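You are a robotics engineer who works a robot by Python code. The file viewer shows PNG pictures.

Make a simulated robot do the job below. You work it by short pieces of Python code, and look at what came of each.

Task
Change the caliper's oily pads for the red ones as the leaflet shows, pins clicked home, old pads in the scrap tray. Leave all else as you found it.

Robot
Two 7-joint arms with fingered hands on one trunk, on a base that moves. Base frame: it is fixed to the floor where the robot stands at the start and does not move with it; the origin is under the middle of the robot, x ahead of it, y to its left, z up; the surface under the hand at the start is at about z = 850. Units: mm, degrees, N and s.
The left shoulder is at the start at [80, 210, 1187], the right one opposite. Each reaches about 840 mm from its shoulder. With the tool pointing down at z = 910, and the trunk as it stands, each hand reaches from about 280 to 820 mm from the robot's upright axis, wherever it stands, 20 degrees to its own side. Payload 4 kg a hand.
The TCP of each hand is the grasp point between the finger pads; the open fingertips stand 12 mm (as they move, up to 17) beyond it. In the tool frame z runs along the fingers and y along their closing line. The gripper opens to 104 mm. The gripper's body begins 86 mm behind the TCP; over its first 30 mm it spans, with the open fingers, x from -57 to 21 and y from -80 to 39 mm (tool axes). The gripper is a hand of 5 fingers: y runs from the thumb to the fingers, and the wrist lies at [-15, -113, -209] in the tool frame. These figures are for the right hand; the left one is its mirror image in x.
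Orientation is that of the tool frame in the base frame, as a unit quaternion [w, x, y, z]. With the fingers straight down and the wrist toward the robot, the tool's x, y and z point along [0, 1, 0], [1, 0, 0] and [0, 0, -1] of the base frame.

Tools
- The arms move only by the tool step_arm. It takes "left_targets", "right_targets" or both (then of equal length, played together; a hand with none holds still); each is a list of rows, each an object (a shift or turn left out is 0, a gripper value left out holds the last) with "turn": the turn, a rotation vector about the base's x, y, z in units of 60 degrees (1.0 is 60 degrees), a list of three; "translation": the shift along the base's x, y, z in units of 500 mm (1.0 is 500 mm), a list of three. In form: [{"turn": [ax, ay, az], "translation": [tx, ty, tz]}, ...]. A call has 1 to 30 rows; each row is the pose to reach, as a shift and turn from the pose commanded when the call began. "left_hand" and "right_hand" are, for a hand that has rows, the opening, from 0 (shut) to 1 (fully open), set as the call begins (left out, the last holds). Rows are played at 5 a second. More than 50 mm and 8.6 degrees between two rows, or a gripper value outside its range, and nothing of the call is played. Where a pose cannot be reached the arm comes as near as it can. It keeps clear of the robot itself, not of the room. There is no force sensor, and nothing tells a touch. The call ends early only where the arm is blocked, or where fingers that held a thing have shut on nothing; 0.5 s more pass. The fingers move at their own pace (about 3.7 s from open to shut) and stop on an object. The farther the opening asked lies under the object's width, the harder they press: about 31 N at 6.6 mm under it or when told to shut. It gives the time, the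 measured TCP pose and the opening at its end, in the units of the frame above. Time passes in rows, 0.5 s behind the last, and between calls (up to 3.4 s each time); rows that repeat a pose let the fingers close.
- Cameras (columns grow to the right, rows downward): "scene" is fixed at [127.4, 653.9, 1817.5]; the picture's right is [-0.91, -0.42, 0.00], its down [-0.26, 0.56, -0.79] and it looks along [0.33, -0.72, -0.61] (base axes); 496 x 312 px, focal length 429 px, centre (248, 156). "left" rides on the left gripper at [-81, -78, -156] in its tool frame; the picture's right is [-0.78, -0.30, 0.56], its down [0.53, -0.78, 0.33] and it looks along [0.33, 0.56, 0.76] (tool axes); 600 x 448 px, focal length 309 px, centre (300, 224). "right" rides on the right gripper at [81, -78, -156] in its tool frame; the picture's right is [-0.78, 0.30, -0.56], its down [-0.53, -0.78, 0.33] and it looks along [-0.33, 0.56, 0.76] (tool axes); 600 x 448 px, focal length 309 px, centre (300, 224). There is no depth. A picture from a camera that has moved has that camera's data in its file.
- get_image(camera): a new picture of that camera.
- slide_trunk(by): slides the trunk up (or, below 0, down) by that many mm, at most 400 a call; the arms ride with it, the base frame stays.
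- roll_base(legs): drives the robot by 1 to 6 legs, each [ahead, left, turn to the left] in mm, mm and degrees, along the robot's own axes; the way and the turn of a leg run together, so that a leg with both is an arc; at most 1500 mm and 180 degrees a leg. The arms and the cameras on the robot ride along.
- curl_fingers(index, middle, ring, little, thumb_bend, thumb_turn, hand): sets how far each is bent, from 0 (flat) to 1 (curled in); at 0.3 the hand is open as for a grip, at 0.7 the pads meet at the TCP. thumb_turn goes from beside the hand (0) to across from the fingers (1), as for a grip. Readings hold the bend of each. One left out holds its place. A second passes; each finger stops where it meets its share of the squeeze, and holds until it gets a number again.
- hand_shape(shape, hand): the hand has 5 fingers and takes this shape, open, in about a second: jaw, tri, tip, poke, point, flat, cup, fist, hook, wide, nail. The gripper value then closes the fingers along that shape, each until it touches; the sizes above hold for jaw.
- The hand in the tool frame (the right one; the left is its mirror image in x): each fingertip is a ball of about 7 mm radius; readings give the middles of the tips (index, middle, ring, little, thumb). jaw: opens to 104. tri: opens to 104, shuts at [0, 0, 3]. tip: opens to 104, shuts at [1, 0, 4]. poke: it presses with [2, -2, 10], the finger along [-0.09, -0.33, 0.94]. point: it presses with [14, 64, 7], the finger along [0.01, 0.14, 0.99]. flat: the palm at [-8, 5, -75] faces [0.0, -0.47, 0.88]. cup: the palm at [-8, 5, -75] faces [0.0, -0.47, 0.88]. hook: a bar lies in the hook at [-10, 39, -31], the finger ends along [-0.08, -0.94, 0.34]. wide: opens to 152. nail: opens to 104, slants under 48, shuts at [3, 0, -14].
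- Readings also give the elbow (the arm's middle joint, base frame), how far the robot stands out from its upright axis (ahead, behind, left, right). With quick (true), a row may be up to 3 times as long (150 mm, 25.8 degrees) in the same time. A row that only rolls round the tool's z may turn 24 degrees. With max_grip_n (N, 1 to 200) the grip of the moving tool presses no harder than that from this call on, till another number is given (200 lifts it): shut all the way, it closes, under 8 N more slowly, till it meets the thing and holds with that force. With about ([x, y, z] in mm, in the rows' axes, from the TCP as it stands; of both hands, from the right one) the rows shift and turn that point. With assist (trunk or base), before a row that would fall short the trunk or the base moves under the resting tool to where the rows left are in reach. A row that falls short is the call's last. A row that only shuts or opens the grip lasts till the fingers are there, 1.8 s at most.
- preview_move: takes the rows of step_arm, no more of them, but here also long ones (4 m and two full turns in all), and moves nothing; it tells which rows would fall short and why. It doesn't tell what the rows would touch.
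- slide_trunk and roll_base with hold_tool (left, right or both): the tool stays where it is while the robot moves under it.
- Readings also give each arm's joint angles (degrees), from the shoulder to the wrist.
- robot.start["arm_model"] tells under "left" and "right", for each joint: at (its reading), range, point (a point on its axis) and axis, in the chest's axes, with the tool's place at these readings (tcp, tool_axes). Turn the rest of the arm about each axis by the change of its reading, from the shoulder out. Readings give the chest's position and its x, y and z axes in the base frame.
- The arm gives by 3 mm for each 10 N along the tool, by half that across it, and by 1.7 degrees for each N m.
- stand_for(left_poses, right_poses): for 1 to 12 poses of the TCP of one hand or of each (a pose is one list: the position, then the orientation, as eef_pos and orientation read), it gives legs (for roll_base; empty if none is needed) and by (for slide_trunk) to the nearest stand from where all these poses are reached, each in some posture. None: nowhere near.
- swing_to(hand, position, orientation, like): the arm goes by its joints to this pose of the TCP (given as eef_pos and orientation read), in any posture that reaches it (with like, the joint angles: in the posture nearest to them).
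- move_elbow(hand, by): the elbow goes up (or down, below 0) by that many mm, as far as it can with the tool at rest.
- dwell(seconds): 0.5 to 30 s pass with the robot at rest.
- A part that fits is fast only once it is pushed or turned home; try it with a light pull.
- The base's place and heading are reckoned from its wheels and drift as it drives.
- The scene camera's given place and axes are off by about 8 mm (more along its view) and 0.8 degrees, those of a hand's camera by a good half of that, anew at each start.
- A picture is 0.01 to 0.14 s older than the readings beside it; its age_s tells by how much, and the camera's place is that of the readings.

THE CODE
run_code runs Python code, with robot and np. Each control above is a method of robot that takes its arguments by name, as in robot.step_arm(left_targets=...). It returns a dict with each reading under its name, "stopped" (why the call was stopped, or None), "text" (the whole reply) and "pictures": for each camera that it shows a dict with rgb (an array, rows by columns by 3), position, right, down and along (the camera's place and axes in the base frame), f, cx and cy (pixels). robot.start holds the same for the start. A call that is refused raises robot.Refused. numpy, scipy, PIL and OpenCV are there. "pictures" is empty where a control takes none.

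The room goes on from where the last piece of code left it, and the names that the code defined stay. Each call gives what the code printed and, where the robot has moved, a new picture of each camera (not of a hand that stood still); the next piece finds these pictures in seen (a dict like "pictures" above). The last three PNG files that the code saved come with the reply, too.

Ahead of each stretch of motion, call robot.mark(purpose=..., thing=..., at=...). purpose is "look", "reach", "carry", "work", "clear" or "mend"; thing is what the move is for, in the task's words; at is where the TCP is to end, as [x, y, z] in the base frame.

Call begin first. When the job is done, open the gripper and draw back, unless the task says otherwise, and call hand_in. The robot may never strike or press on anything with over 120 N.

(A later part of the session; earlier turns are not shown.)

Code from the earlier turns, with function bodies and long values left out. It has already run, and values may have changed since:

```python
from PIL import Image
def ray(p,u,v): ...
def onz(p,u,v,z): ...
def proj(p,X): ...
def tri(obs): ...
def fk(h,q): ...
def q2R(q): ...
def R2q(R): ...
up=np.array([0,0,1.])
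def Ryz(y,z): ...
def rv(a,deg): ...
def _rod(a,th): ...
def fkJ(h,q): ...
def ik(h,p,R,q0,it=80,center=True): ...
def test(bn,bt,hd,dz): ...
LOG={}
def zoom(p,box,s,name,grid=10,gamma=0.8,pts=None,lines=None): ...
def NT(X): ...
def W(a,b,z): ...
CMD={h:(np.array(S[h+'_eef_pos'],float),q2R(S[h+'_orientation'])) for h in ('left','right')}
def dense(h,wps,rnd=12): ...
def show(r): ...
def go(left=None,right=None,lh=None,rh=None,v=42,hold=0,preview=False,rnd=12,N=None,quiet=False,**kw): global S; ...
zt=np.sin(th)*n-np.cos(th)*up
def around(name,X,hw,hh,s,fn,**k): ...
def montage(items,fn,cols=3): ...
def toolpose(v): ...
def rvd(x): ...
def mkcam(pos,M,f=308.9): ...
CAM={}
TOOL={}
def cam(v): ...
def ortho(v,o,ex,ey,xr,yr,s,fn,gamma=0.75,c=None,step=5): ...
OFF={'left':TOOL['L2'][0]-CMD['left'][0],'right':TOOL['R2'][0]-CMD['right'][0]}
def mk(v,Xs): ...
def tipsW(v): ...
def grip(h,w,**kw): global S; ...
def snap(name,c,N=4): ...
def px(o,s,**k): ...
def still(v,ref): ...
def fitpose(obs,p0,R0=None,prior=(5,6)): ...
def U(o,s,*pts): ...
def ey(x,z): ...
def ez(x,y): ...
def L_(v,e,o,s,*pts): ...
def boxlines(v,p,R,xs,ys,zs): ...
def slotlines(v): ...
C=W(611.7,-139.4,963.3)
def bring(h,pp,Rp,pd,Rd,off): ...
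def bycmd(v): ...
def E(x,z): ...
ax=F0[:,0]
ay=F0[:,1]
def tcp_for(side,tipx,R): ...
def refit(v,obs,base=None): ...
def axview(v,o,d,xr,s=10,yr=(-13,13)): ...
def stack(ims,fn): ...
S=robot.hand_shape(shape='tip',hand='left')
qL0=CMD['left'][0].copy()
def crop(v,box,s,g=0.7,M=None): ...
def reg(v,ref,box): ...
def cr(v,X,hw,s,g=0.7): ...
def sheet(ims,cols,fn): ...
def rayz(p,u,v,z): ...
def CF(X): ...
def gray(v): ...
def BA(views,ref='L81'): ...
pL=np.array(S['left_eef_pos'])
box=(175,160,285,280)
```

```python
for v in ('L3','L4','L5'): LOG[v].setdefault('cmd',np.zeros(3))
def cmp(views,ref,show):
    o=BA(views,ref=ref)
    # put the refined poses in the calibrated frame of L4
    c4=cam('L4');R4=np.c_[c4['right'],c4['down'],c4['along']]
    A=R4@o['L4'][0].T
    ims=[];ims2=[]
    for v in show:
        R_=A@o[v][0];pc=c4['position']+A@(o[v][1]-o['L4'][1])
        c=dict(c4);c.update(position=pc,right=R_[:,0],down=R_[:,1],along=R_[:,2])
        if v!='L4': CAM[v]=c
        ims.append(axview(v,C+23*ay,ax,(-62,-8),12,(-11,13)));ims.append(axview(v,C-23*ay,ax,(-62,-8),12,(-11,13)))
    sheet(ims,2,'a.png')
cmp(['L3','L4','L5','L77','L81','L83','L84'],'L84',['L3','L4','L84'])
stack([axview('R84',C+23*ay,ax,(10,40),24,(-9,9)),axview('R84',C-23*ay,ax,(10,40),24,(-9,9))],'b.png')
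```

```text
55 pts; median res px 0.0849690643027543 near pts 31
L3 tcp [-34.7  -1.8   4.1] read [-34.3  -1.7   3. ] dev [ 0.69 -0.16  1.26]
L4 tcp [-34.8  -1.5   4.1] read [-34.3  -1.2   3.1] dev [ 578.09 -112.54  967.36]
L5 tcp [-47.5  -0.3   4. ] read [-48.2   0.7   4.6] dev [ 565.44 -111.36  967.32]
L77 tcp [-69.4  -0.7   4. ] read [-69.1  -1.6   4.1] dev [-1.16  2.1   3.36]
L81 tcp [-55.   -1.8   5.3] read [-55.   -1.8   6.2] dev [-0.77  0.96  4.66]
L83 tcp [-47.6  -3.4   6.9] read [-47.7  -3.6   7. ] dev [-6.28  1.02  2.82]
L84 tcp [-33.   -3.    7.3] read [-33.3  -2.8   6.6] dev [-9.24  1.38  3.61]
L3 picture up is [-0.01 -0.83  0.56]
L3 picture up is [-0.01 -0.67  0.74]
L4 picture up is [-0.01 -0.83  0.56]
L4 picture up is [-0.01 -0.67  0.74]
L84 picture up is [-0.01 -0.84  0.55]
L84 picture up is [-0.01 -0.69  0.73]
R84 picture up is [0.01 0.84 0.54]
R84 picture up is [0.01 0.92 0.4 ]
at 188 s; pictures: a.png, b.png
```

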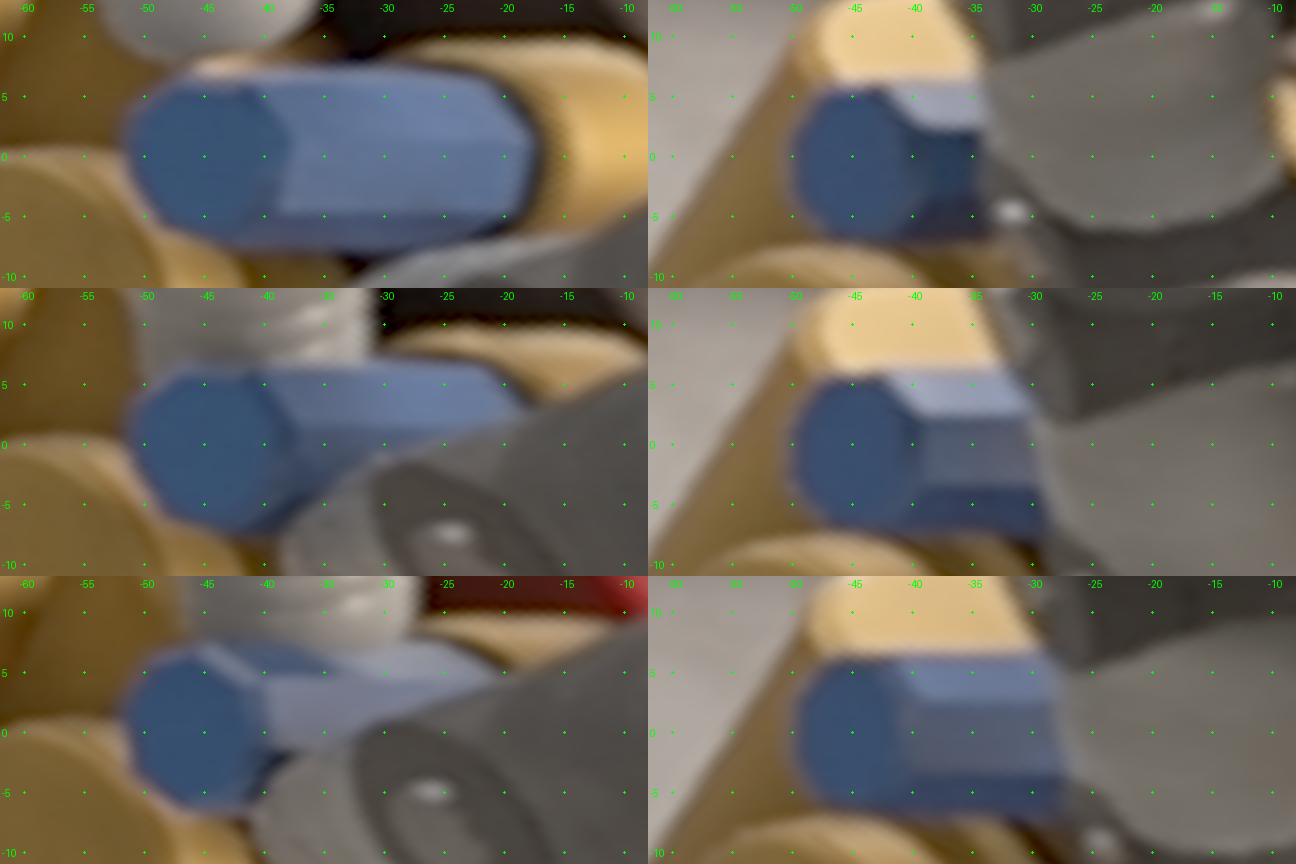

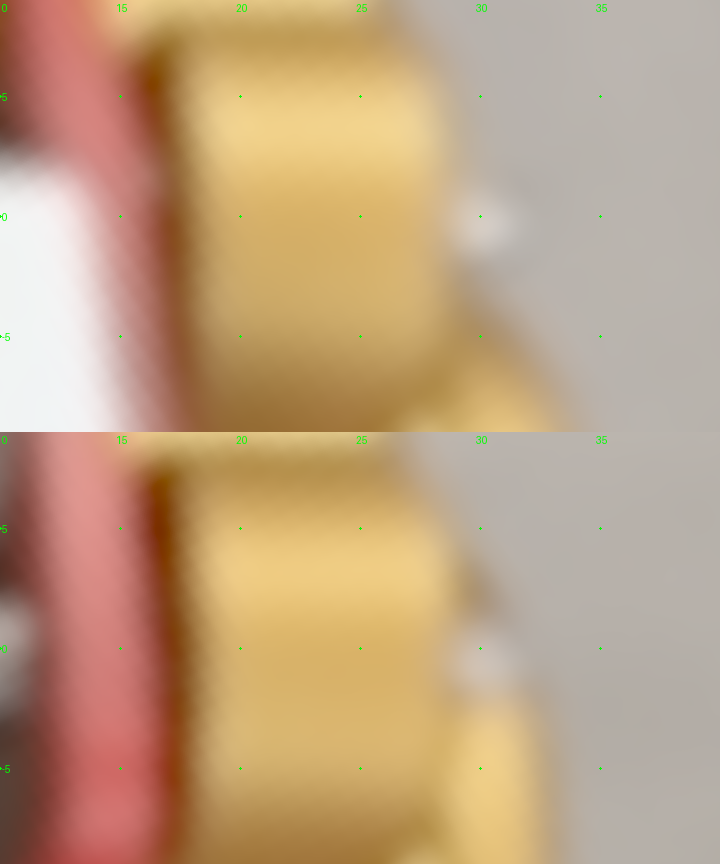

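```python
go(left=[(qL0+48*ax-1.0*ay+1.4*up,None)],N=3)
snap('L85','left',N=8); snap('R85','right',N=12); still('R85','R81')
pL=np.array(S['left_eef_pos']); print('tcp in pin frame',CF(pL-23*ay)); print(S['chest axes'],S['chest position'])
cmp(['L3','L4','L5','L77','L83','L84','L85'],'L84',['L4','L84','L85'])
sheet([axview(v,C+s*23*ay,ax,(10,40),22,(-9,9)) for s in (1,-1) for v in ('R84','R85')],2,'b.png')
around('L85',C+23*ay-36*ax,90,70,6,'c.png')
```

```text
t 188.8 stopped None
  left NT [ 579.59 -118.62  970.2 ] dev [-12.01   1.38   4.85] [ 0.19  0.81 -0.73] w 7.7 tips [-1.8, 7.2, 3.5] [-5.9, -13.6, 1.4] q [ 33.  39. -83.  87.  51. -50. -54.]
  right NT [ 654.41 -179.6  1025.3 ] dev [-2.94  0.2   2.  ] [ 0.07 -0.34 -0.13] w 25.8 tips [0.1, 18.8, 4.6] [-0.7, -21.0, 2.0] q [ 22.  56. -55.  56.  77. -81. -70.]
tcp in pin frame [-32.3  -2.5   6.9]
[[0.9187, -0.395, 0.0013], [0.395, 0.9187, -0.0002], [-0.0011, 0.0007, 1.0]] [50.0, -129.4, 1374.2]
56 pts; median res px 0.07866246553382439 near pts 32
L3 tcp [-34.7  -1.9   3.7] read [-34.3  -1.7   3. ] dev [ 0.68 -0.2   0.92]
L4 tcp [-34.8  -1.5   3.7] read [-34.3  -1.2   3.1] dev [ 578.08 -112.58  967.02]
L5 tcp [-47.5  -0.4   3.7] read [-48.2   0.7   4.6] dev [ 565.4  -111.41  966.99]
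L77 tcp [-69.5  -0.7   3.7] read [-69.1  -1.6   4.1] dev [-1.19  2.07  3.02]
L83 tcp [-47.6  -3.4   6.6] read [-47.7  -3.6   7. ] dev [-6.31  0.98  2.51]
L84 tcp [-33.   -3.    6.9] read [-33.3  -2.8   6.6] dev [-9.23  1.34  3.27]
L85 tcp [-31.6  -3.4   7.1] read [-31.6  -3.5   7.1] dev [-11.35   0.41   5.09]
L4 picture up is [-0.01 -0.83  0.56]
L4 picture up is [-0.01 -0.67  0.74]
L84 picture up is [-0.01 -0.84  0.55]
L84 picture up is [-0.01 -0.69  0.73]
L85 picture up is [-0.01 -0.84  0.55]
L85 picture up is [-0.01 -0.69  0.73]
R84 picture up is [0.01 0.84 0.54]
R85 picture up is [0.01 0.84 0.54]
R84 picture up is [0.01 0.92 0.4 ]
R85 picture up is [0.01 0.92 0.4 ]
c.png origin (np.int64(226), np.int64(212)) scale 6
at 189 s; pictures: scene, a.png, b.png, c.png
```

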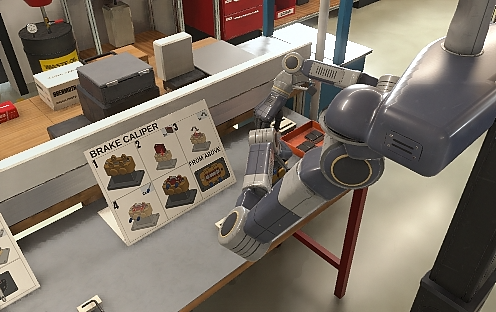

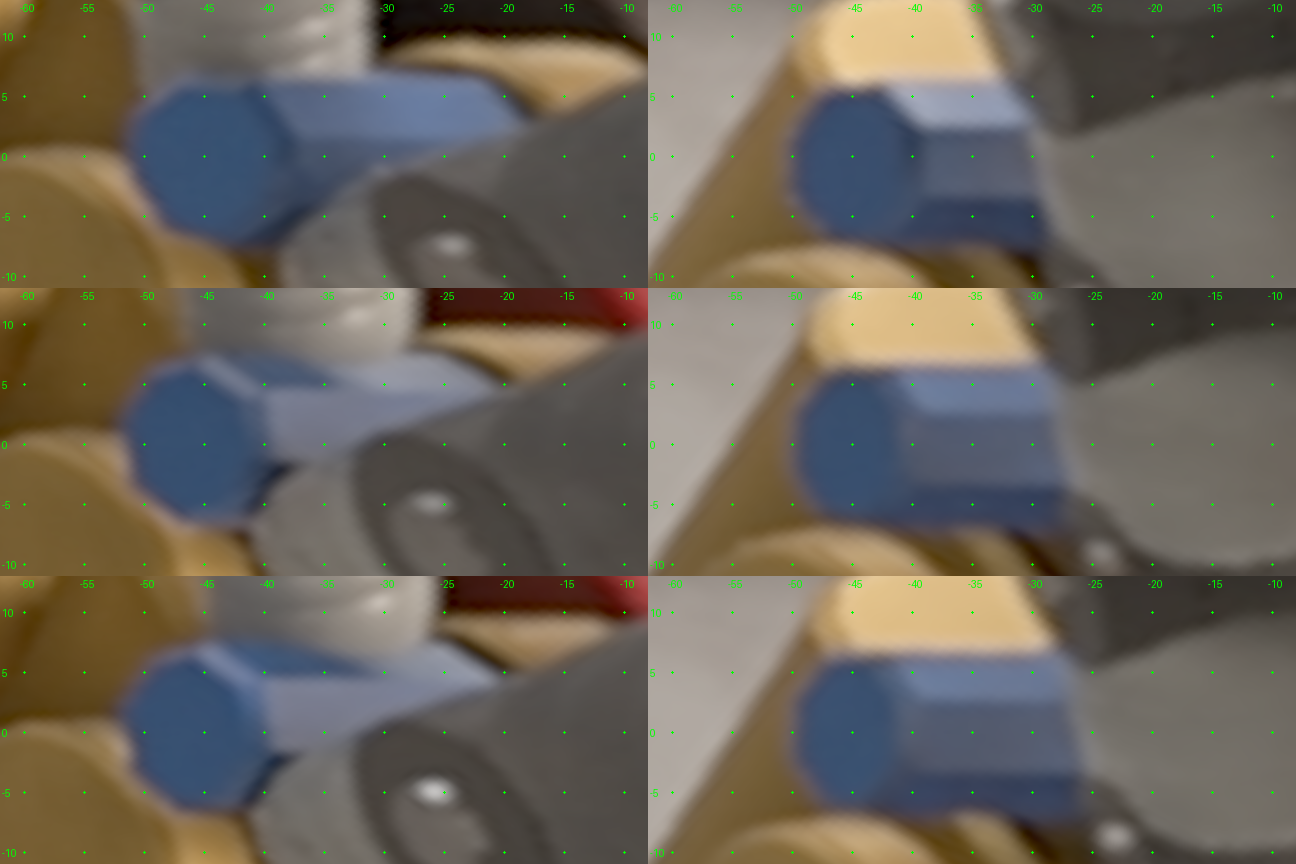

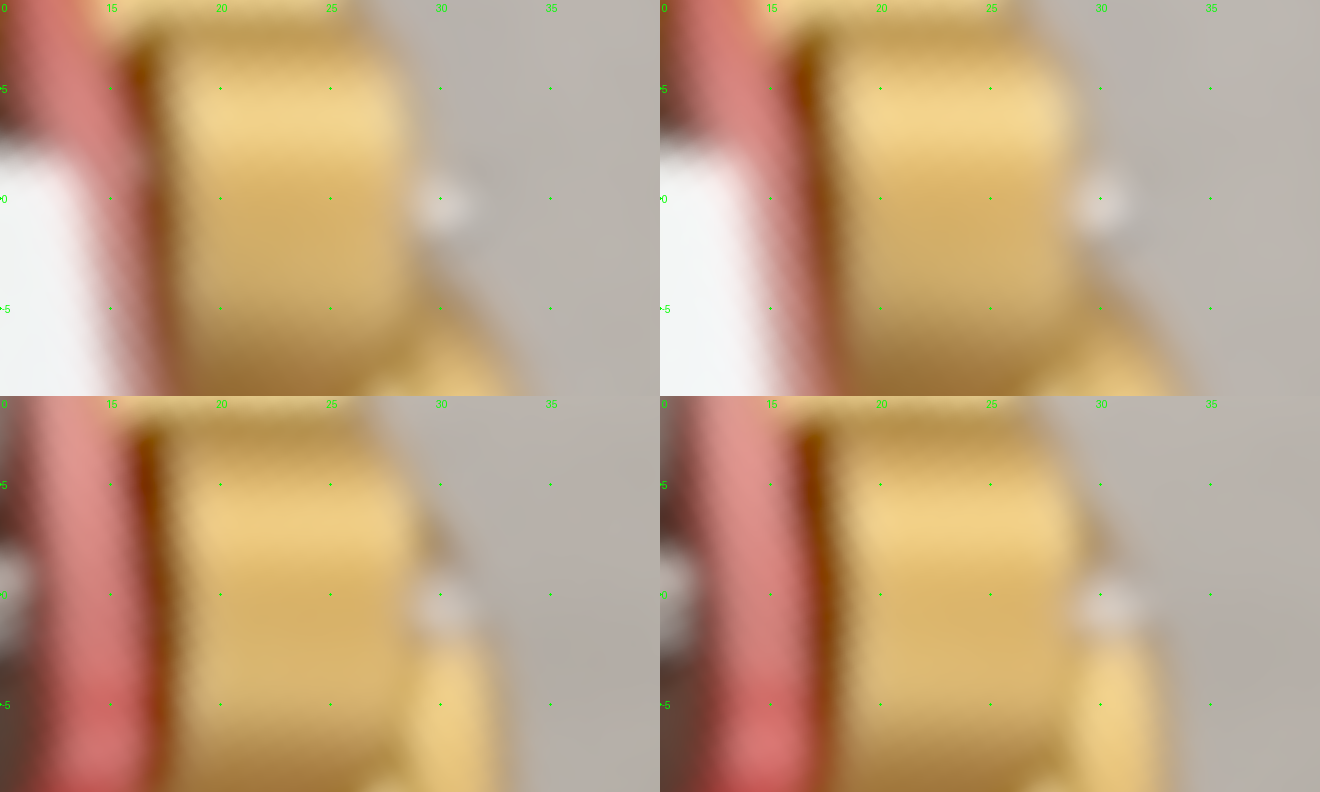

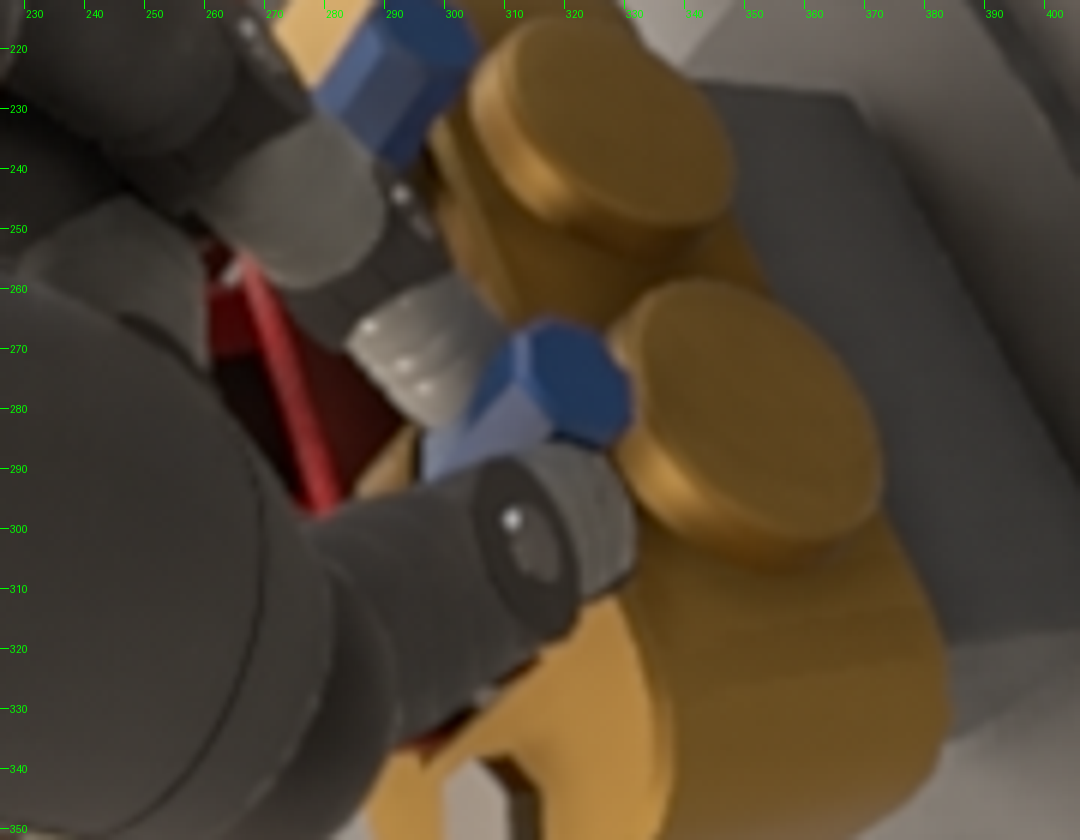

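```python
robot.mark(purpose='work',thing='left pin',at=(C+23*ay-36*ax+6*up).tolist())
go(left=[(qL0+31.5*ax-2.0*ay+3.2*up,None)],N=5)
snap('L86','left',N=8); snap('R86','right',N=12); still('R86','R81')
pL=np.array(S['left_eef_pos']); print('tcp in pin frame',CF(pL-23*ay)); print(S['chest axes'],S['chest position'])
cmp(['L3','L4','L5','L77','L84','L85','L86'],'L84',['L4','L85','L86'])
sheet([axview(v,C+s*23*ay,ax,(10,40),22,(-9,9)) for s in (1,-1) for v in ('R85','R86')],2,'b.png')
around('L86',C+23*ay-36*ax,90,70,6,'c.png')
```

```text
t 189.9 stopped None
  left NT [ 576.72 -118.55  970.1 ] dev [1.63 2.31 2.95] [ 0.09 -0.01 -0.07] w 7.4 tips [-0.7, 7.7, 2.4] [-4.1, -12.3, 1.8] q [ 35.  37. -84.  90.  47. -51. -53.]
  right NT [ 658.93 -180.48 1024.8 ] dev [ 1.58 -0.68  1.5 ] [-0.07 -0.25 -0.13] w 25.8 tips [0.1, 18.8, 4.6] [-0.7, -21.0, 2.0] q [ 22.  55. -55.  57.  77. -81. -70.]
tcp in pin frame [-35.2  -2.5   6.8]
[[0.9186, -0.3951, -0.0033], [0.3951, 0.9186, 0.0004], [0.0029, -0.0017, 1.0]] [55.6, -133.3, 1375.8]
59 pts; median res px 0.0689651114383878 near pts 34
L3 tcp [-34.8  -1.9   3.8] read [-34.3  -1.7   3. ] dev [ 0.63 -0.18  0.98]
L4 tcp [-34.9  -1.5   3.8] read [-34.3  -1.2   3.1] dev [ 578.03 -112.56  967.06]
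L5 tcp [-47.5  -0.4   3.8] read [-48.2   0.7   4.6] dev [ 565.36 -111.42  967.08]
L77 tcp [-69.4  -0.8   3.6] read [-69.1  -1.6   4.1] dev [-1.1   2.01  2.99]
L84 tcp [-33.   -3.    6.9] read [-33.3  -2.8   6.6] dev [-9.26  1.34  3.27]
L85 tcp [-31.6  -3.4   7.1] read [-31.6  -3.5   7.1] dev [-11.36   0.42   5.09]
L86 tcp [-34.2  -2.9   7. ] read [-35.6  -3.5   7.8] dev [2.61 1.92 3.17]
L4 picture up is [-0.01 -0.83  0.56]
L4 picture up is [-0.01 -0.67  0.74]
L85 picture up is [-0.01 -0.84  0.55]
L85 picture up is [-0.01 -0.69  0.73]
L86 picture up is [-0.01 -0.83  0.55]
L86 picture up is [-0.01 -0.68  0.73]
R85 picture up is [0.01 0.84 0.54]
R86 picture up is [0.01 0.84 0.54]
R85 picture up is [0.01 0.92 0.4 ]
R86 picture up is [0.01 0.92 0.4 ]
c.png origin (np.int64(224), np.int64(215)) scale 6
at 190 s; pictures: scene, a.png, b.png, c.png
```

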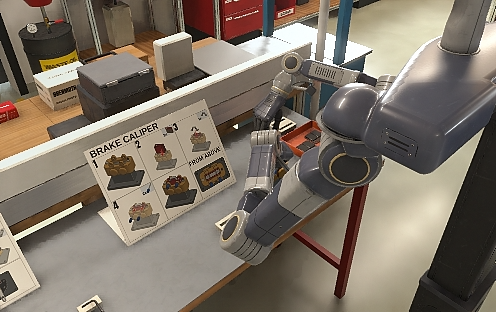

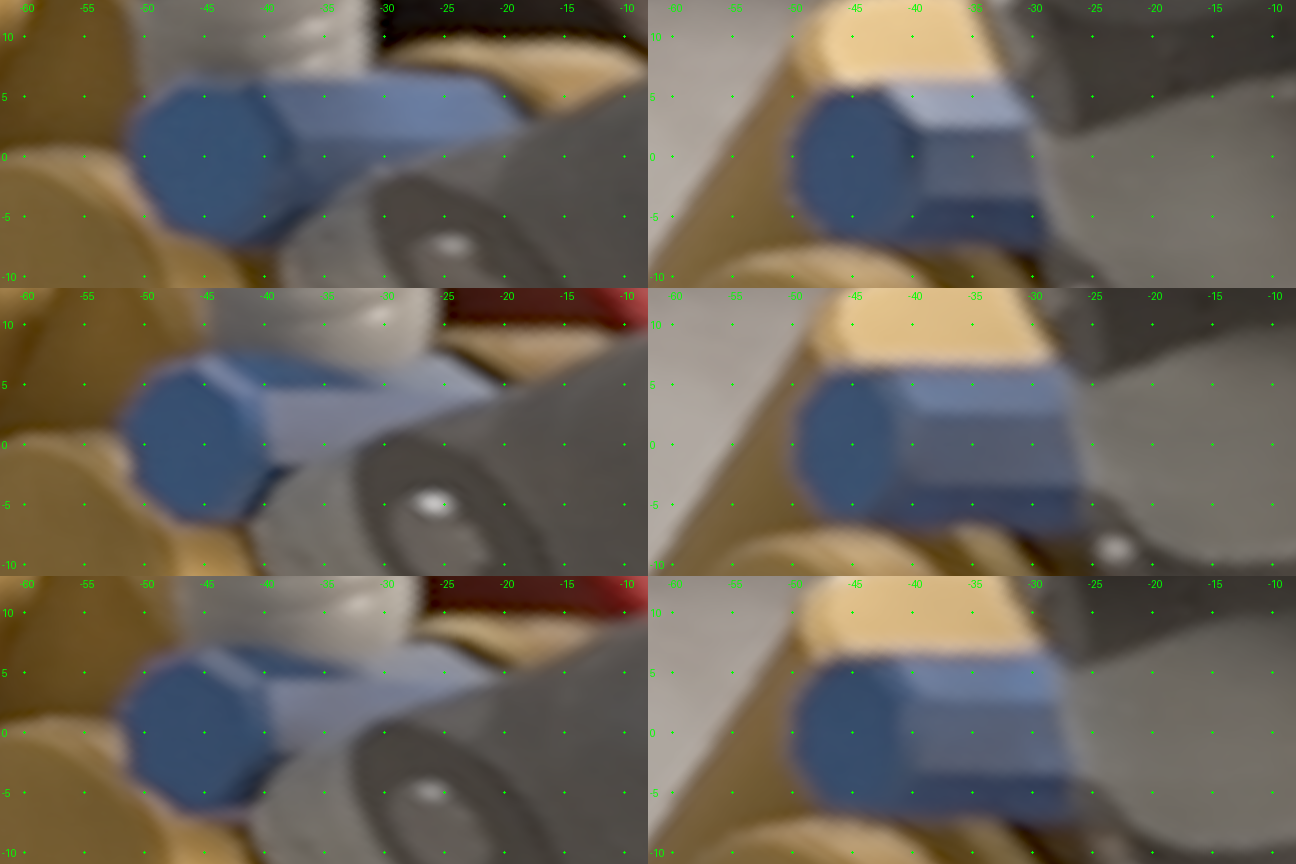

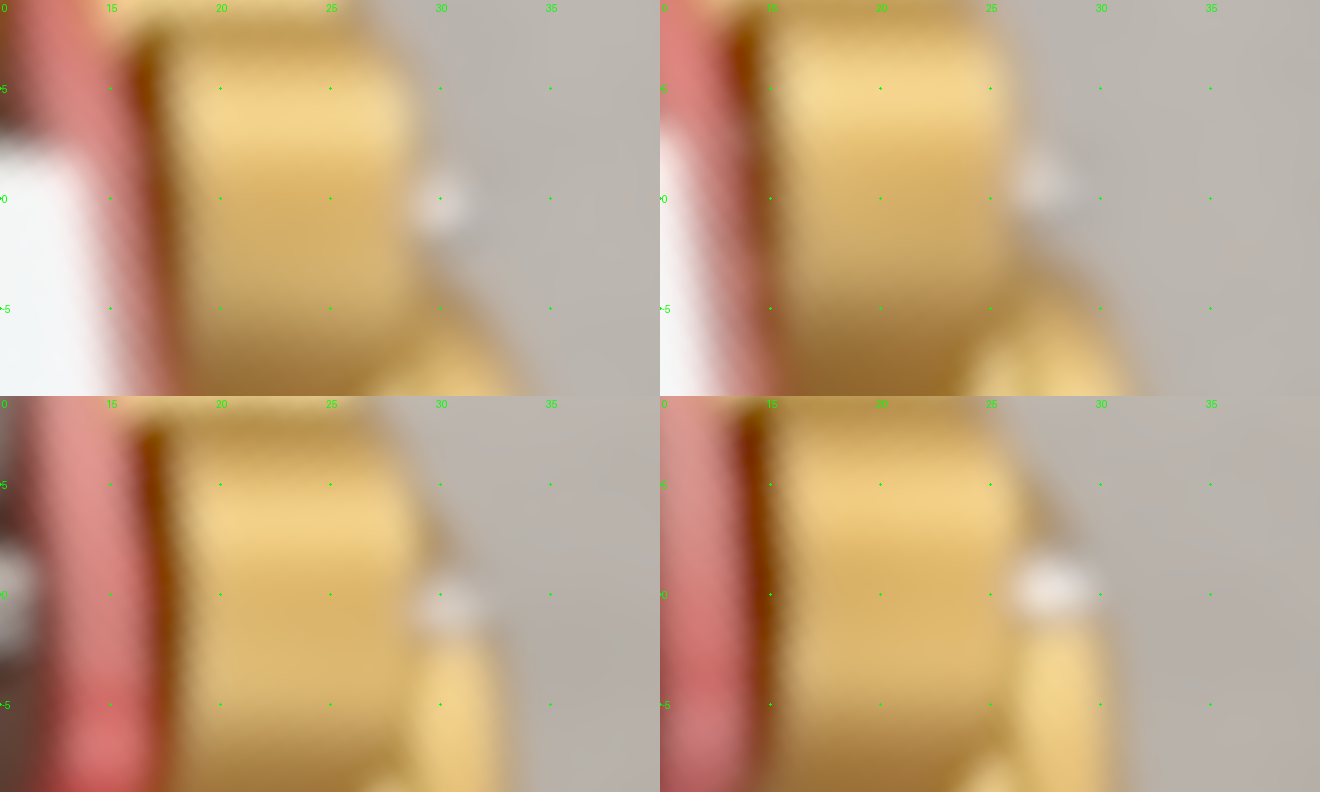

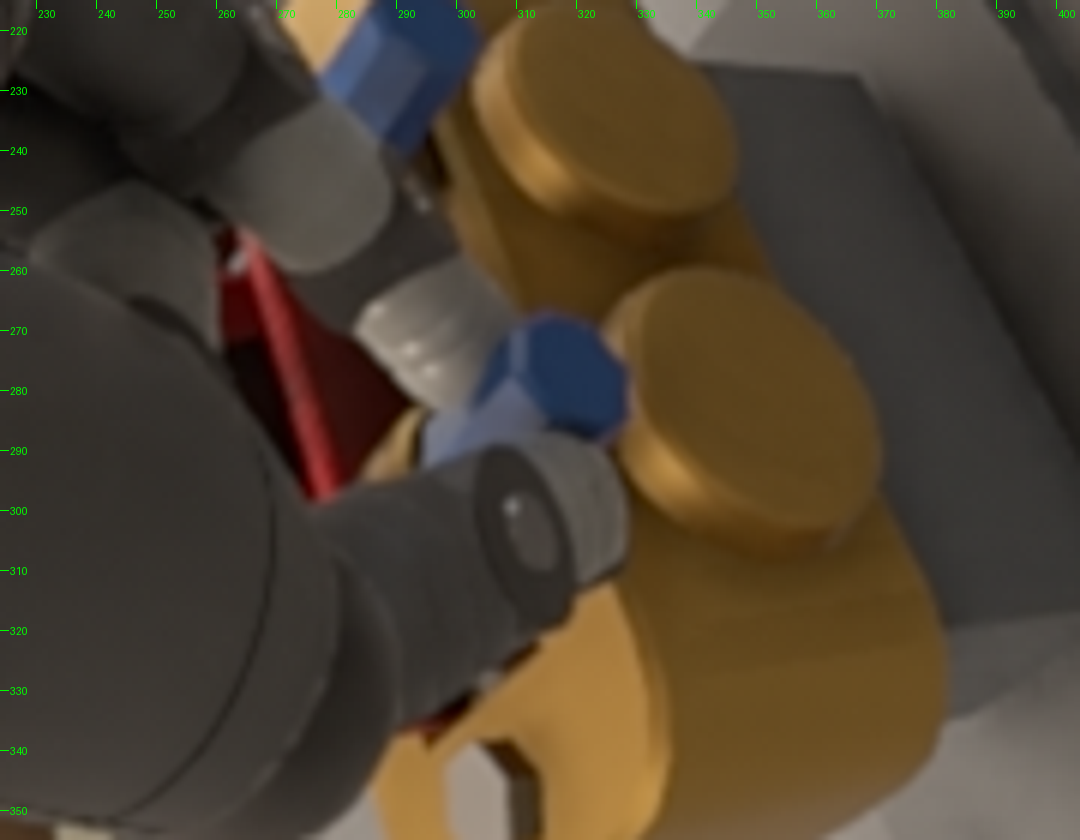

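```python
robot.mark(purpose='clear',thing='left pin',at=(C+23*ay-37*ax+7*up).tolist())
grip('left',25)
snap('L87','left',N=12); snap('R87','right',N=12); still('R87','R81')
cmp(['L3','L4','L5','L77','L84','L86','L87'],'L84',['L3','L4','L87'])
sheet([axview(v,C+s*23*ay,ax,(10,40),22,(-9,9)) for s in (1,-1) for v in ('R86','R87')],2,'b.png')
stack([axview(v,C+23*ay,ax,(-58,-4),22,(-11,12)) for v in ('L3','L87')],'c.png')
```

```text
t 191.4 stopped None
  left NT [ 573.48 -116.57  967.7 ] dev [-1.61  4.28  0.55] [ 0.2   0.12 -0.16] w 28.1 tips [0.8, 20.0, 4.3] [0.2, -21.2, 2.6] q [ 36.  37. -84.  90.  47. -51. -53.]
  right NT [ 657.39 -179.19 1024.1 ] dev [0.04 0.61 0.8 ] [-0.04 -0.36 -0.13] w 25.8 tips [0.1, 18.8, 4.6] [-0.7, -21.0, 2.0] q [ 22.  55. -55.  57.  77. -81. -70.]
59 pts; median res px 0.07619572129038943 near pts 33
L3 tcp [-34.8  -1.8   3.4] read [-34.3  -1.7   3. ] dev [ 0.58 -0.09  0.6 ]
L4 tcp [-34.9  -1.4   3.4] read [-34.3  -1.2   3.1] dev [ 577.97 -112.47  966.69]
L5 tcp [-47.6  -0.3   3.4] read [-48.2   0.7   4.6] dev [ 565.3  -111.32  966.69]
L77 tcp [-69.5  -0.6   3.3] read [-69.1  -1.6   4.1] dev [-1.23  2.15  2.64]
L84 tcp [-33.1  -2.9   6.6] read [-33.3  -2.8   6.6] dev [-9.35  1.44  2.91]
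L86 tcp [-34.2  -2.8   6.6] read [-35.6  -3.5   7.8] dev [2.54 2.01 2.79]
L87 tcp [-37.7  -2.5   5.5] read [-39.5  -3.1   4.7] dev [-0.93  2.27  1.68]
L3 picture up is [-0.01 -0.83  0.56]
L3 picture up is [-0.01 -0.67  0.74]
L4 picture up is [-0.01 -0.83  0.56]
L4 picture up is [-0.01 -0.67  0.74]
L87 picture up is [-0.01 -0.83  0.55]
L87 picture up is [-0.01 -0.68  0.73]
R86 picture up is [0.01 0.84 0.54]
R87 picture up is [0.01 0.84 0.54]
R86 picture up is [0.01 0.92 0.4 ]
R87 picture up is [0.01 0.92 0.4 ]
L3 picture up is [-0.01 -0.83  0.56]
L87 picture up is [-0.01 -0.83  0.55]
at 191 s; pictures: scene, left, a.png, b.png, c.png
```

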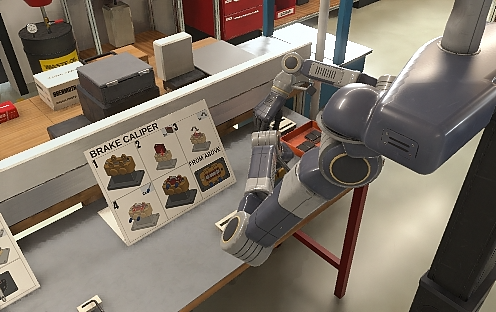

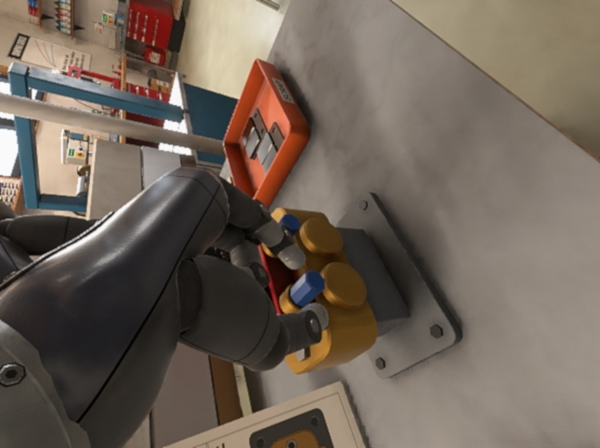

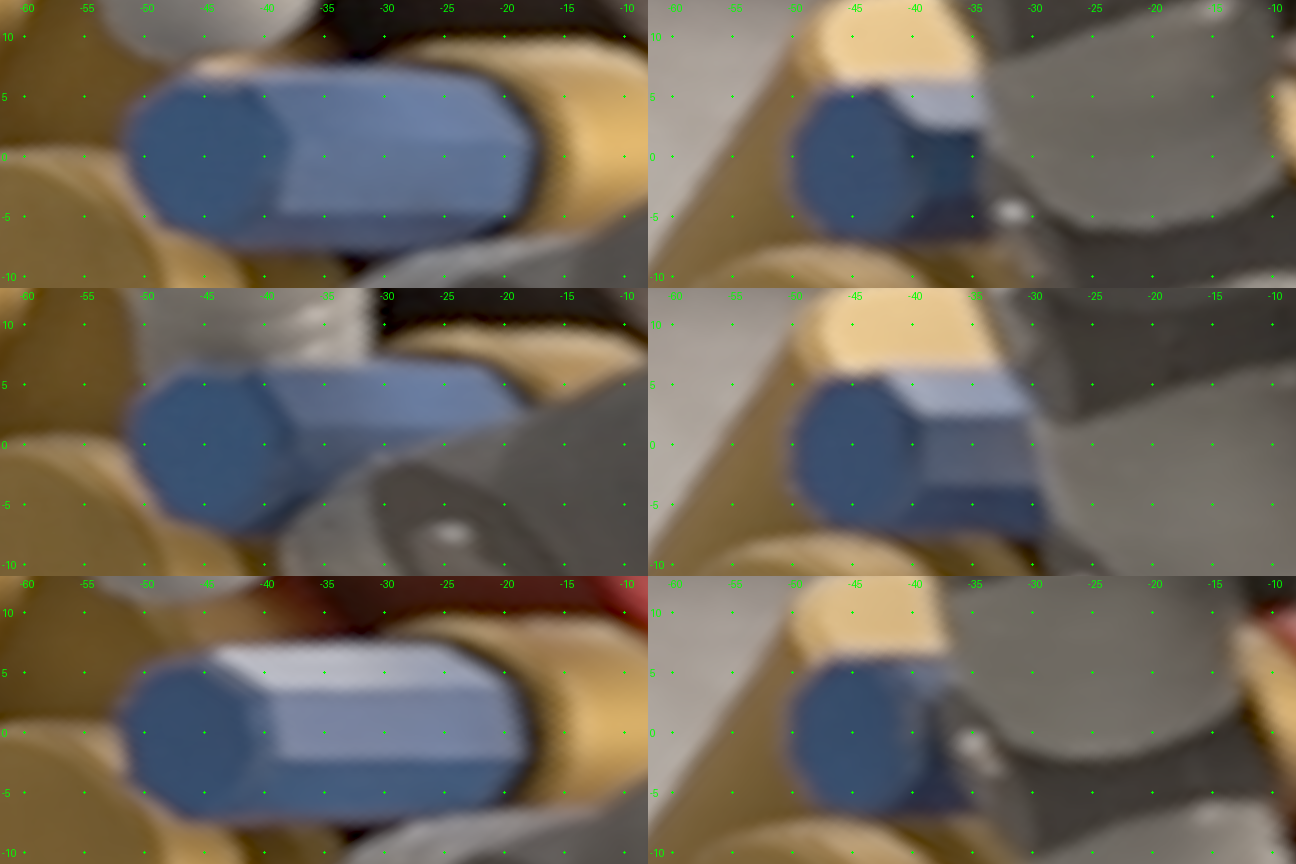

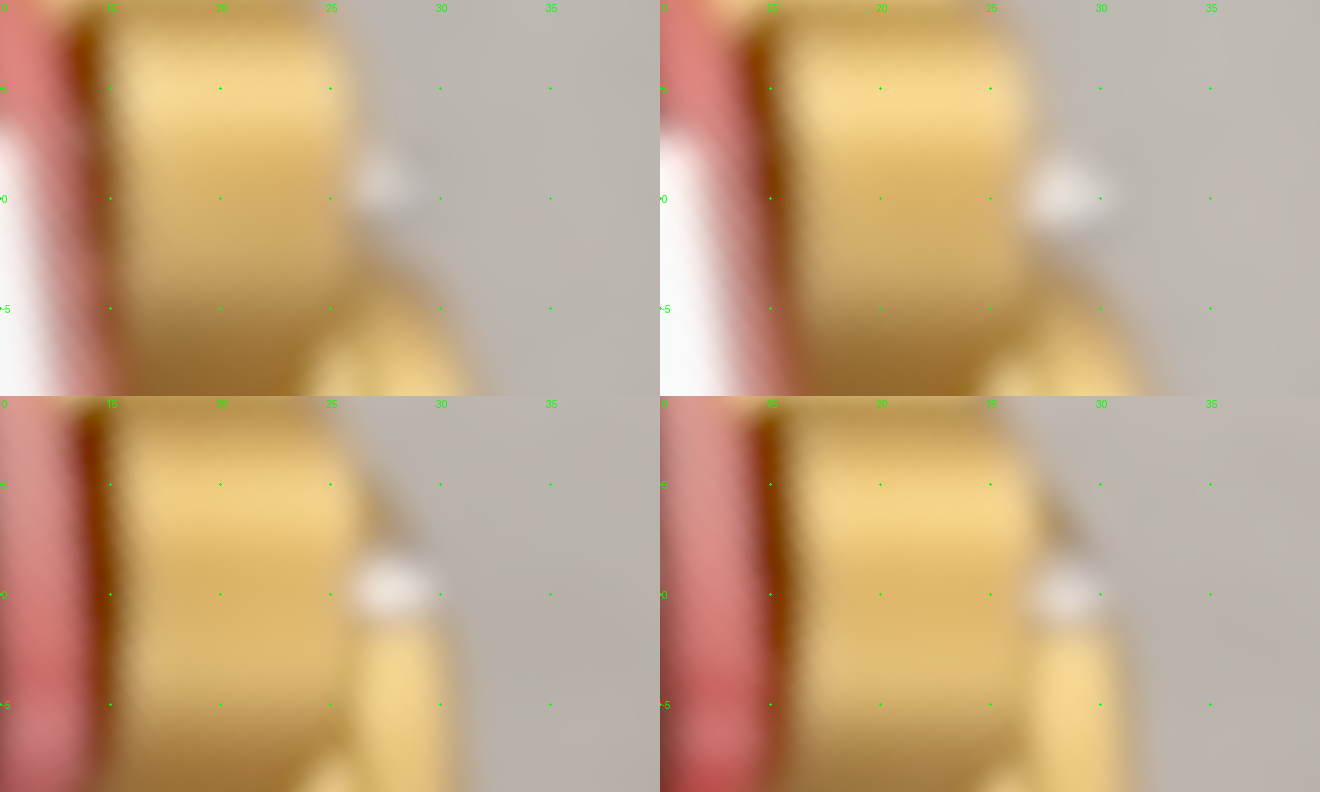

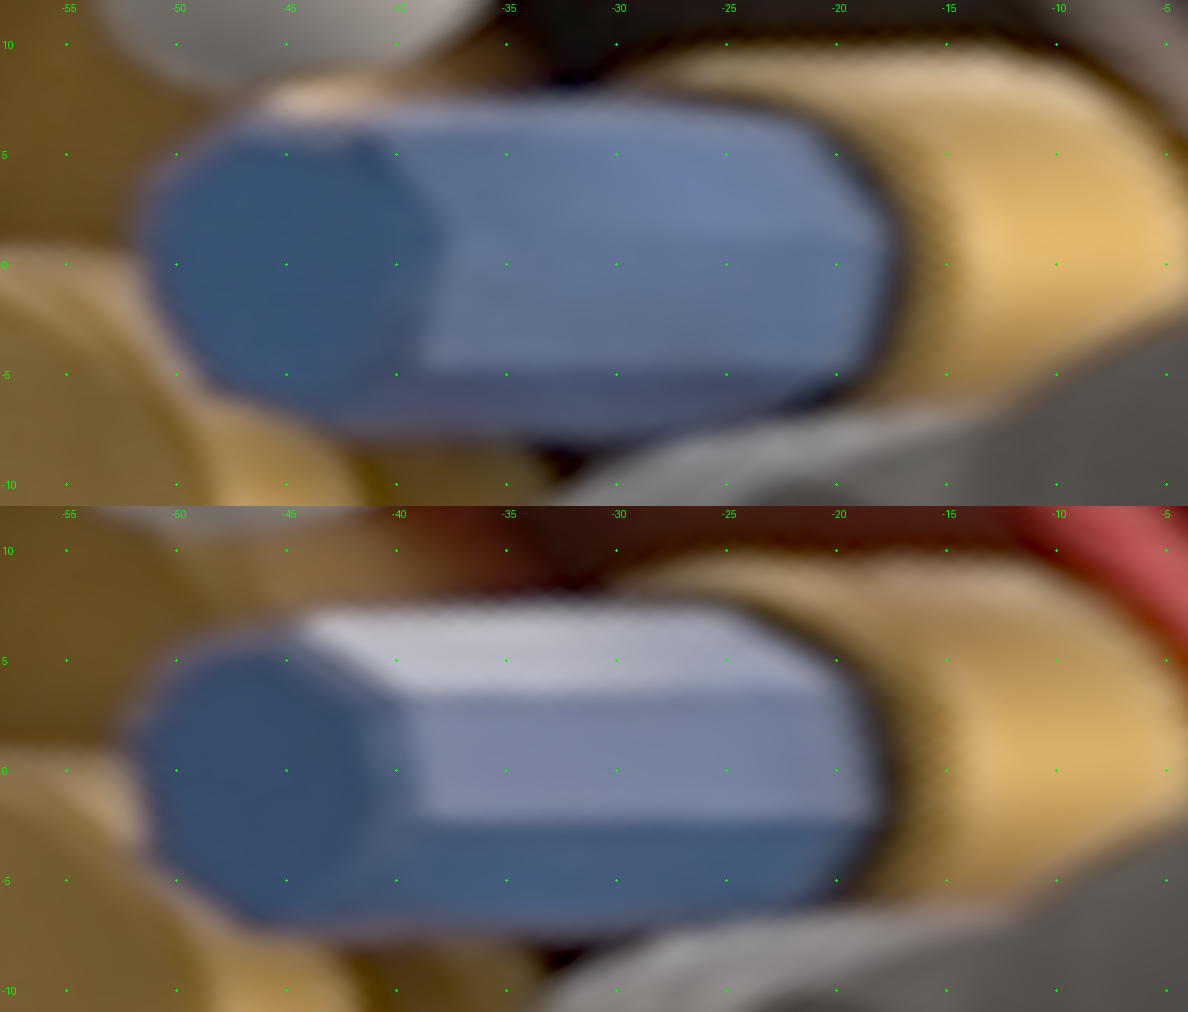

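```python
q1=CMD['left'][0]-50*zt
q2=q1-70*ax+90*ay+60*up
robot.mark(purpose='clear',thing='left pin',at=(q2+OFF['left']).tolist())
go(left=[(q1,None),(q2,None)],v=30,rnd=25)
snap('L88','left',N=8); snap('R88','right',N=12); still('R88','R81')
ortho('R88',C+4*up,ax,ay,(-52,38),(-45,45),11,'a.png',gamma=0.8)
cr('L88',C,50,9).save('b.png')
Image.fromarray(np.asarray(LOG['R88']['rgb']).astype(np.uint8)).resize((1200,896),Image.LANCZOS).save('c.png')
```

```text
t 193.6 stopped None
  left NT [ 483.1   -25.27 1073.3 ] dev [-1.65  4.97  0.83] [ 0.07  0.1  -0.07] w 28.1 tips [0.8, 20.0, 4.3] [0.2, -21.2, 2.6] q [ 68.  40. -95. 123.  54. -69. -51.]
  right NT [ 657.49 -178.92 1024.  ] dev [0.14 0.88 0.7 ] [-0.07 -0.25 -0.24] w 25.8 tips [0.1, 18.8, 4.6] [-0.7, -21.0, 2.0] q [ 22.  55. -55.  57.  77. -81. -70.]
at 194 s; pictures: scene, left, a.png, b.png, c.png
```

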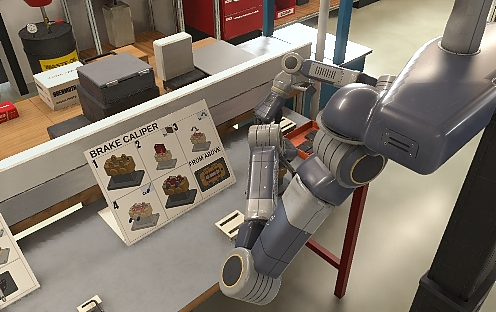

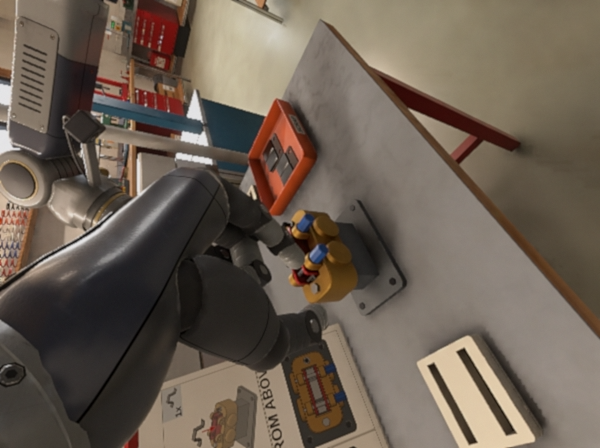

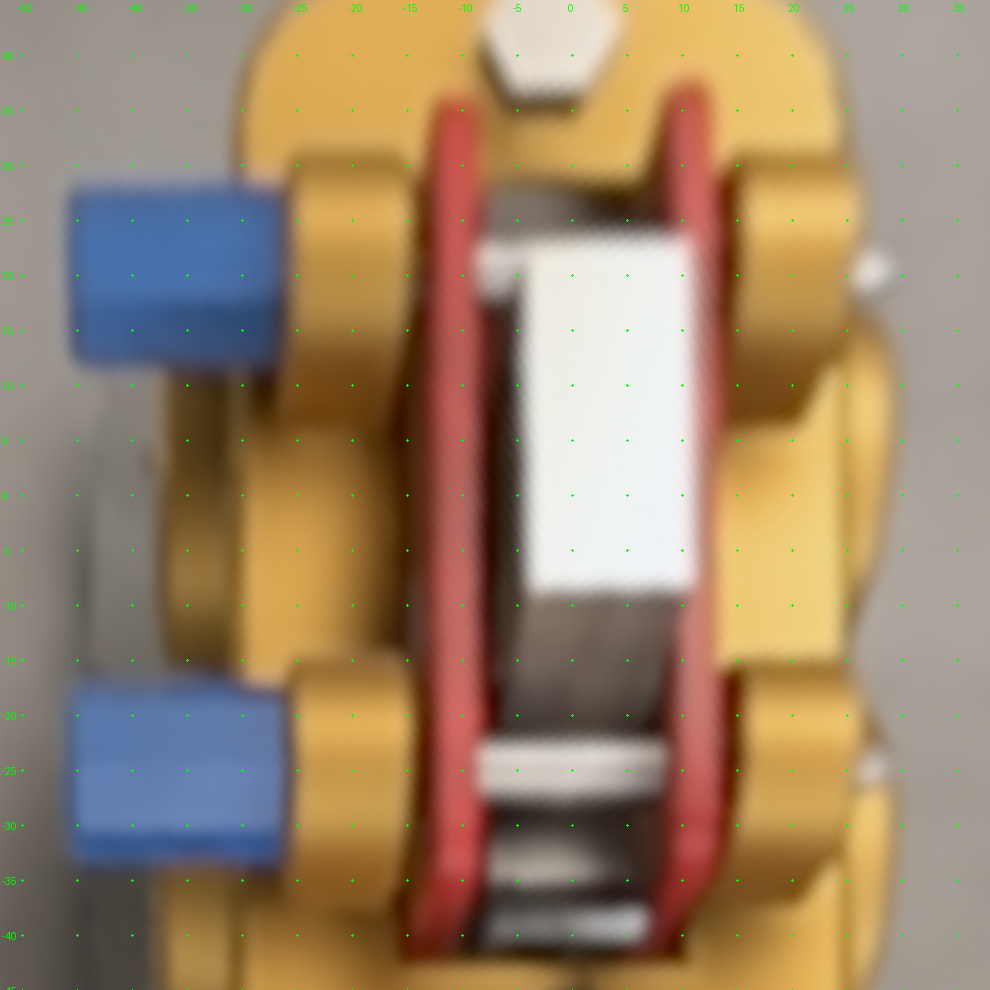

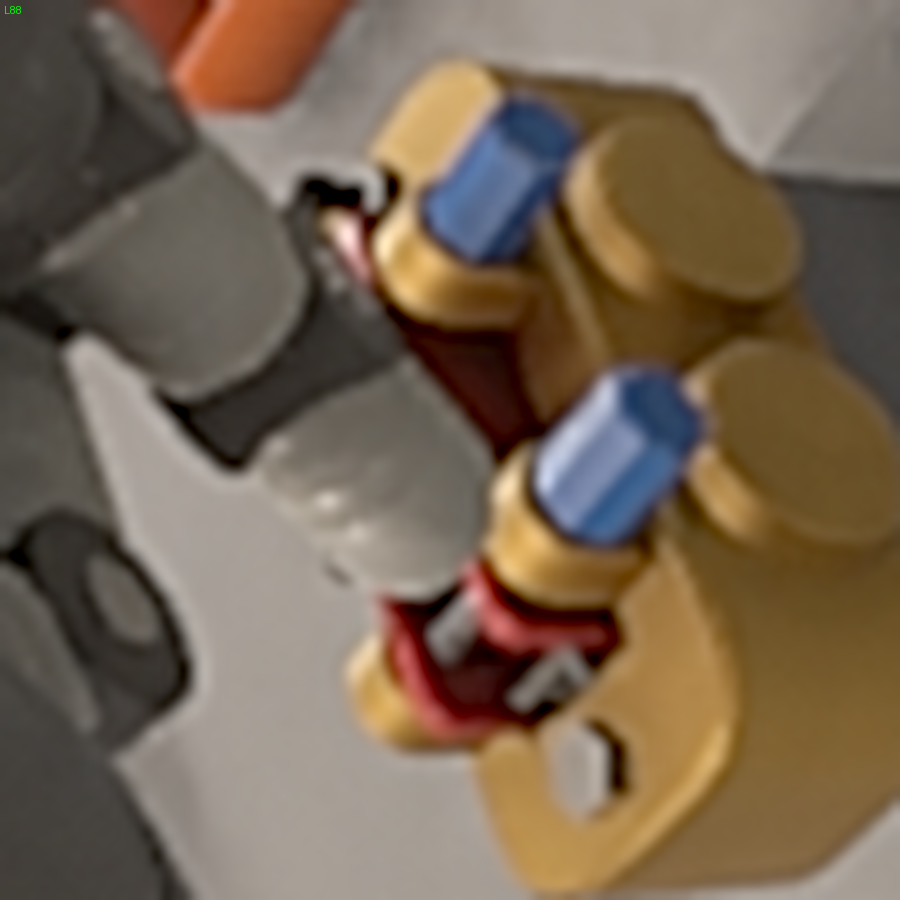

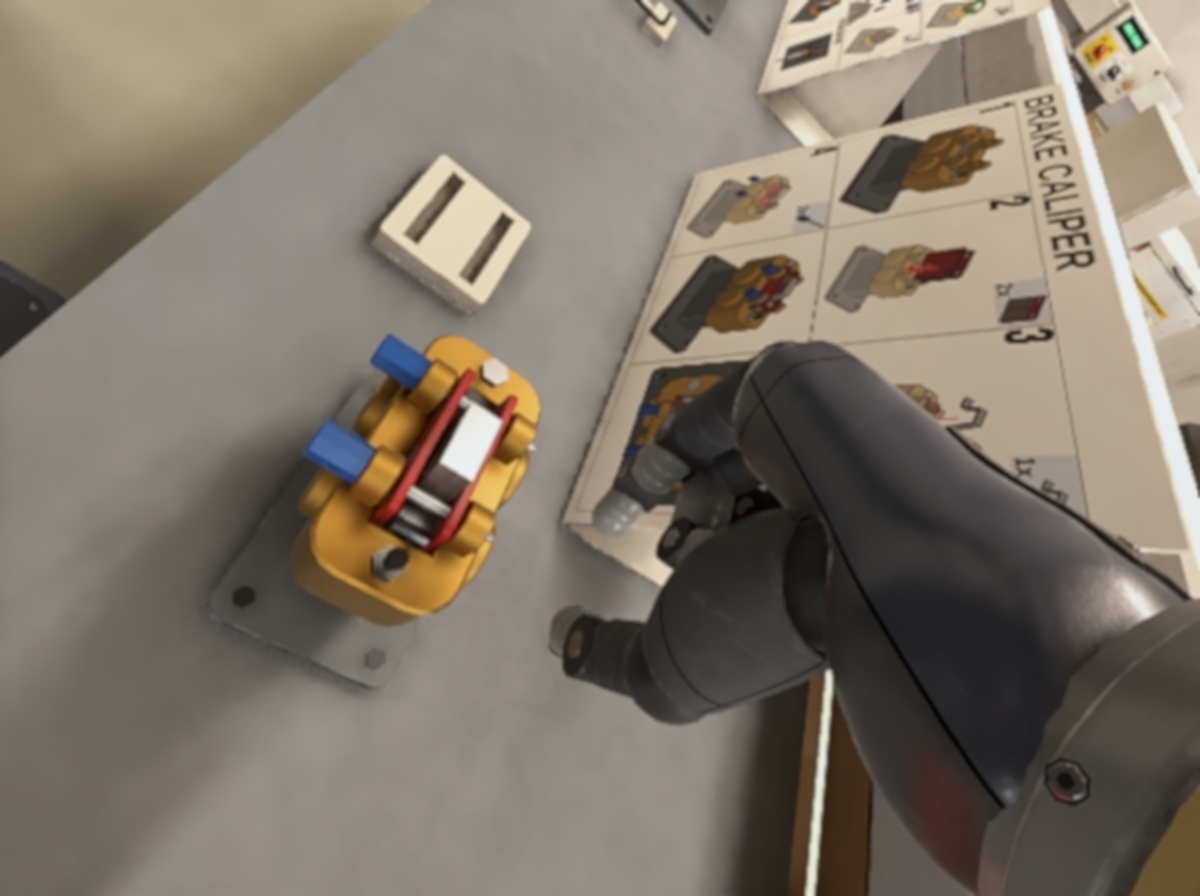

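```python
qR2=C-80*ax-190*ay+120*up
qL2=CMD['left'][0]+50*ay
r=go(right=[(qR2,None)],left=[(qL2,None)],preview=True)
if 'every row is in reach' in r['text']:
    robot.mark(purpose='clear',thing='caliper',at=qR2.tolist())
    go(right=[(qR2,None)],left=[(qL2,None)],lh=90,rh=90,v=32)
snap('L89','left'); snap('R89','right'); snap('S89','scene')
Image.fromarray(np.asarray(LOG['L89']['rgb']).astype(np.uint8)).resize((1200,896),Image.LANCZOS).save('a.png')
Image.fromarray(np.asarray(LOG['R89']['rgb']).astype(np.uint8)).resize((1200,896),Image.LANCZOS).save('b.png')
sheet([Image.fromarray(np.asarray(x).astype(np.uint8)).resize((992,624),Image.LANCZOS) for x in (robot.start['pictures']['scene']['rgb'],LOG['S89']['rgb'])],1,'c.png')
```

```text
every row is in reach
left fingertips at the last pose, as now bent (base frame): [[446.0, -189.0, 1071.0], [443.0, -162.0, 1121.0], [455.0, -164.0, 1135.0], [462.0, -165.0, 1146.0], [462.0, -151.0, 1072.0]]
right fingertips at the last pose, as now bent (base frame): [[364.0, -493.0, 1080.0], [362.0, -519.0, 1131.0], [376.0, -528.0, 1140.0], [386.0, -534.0, 1146.0], [348.0, -531.0, 1081.0]]
t 195.9 stopped None
  left NT [ 485.3    21.19 1076.5 ] dev [0.11 1.43 4.03] [ 0.2   0.12 -0.16] w 89.1 tips [0.2, 51.9, 3.8] [0.4, -53.1, 2.5] q [ 79.  44. -96. 123.  64. -69. -61.]
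  right NT [ 528.07 -329.93 1083.8 ] dev [-1.98 -1.24  0.5 ] [ 0.09 -0.45 -0.24] w 90.6 tips [-0.4, 52.7, 3.8] [-0.4, -53.0, 3.6] q [  59.   47.  -59.   91.   80. -103.  -69.]
at 196 s; pictures: scene, right, left, a.png, b.png, c.png
```

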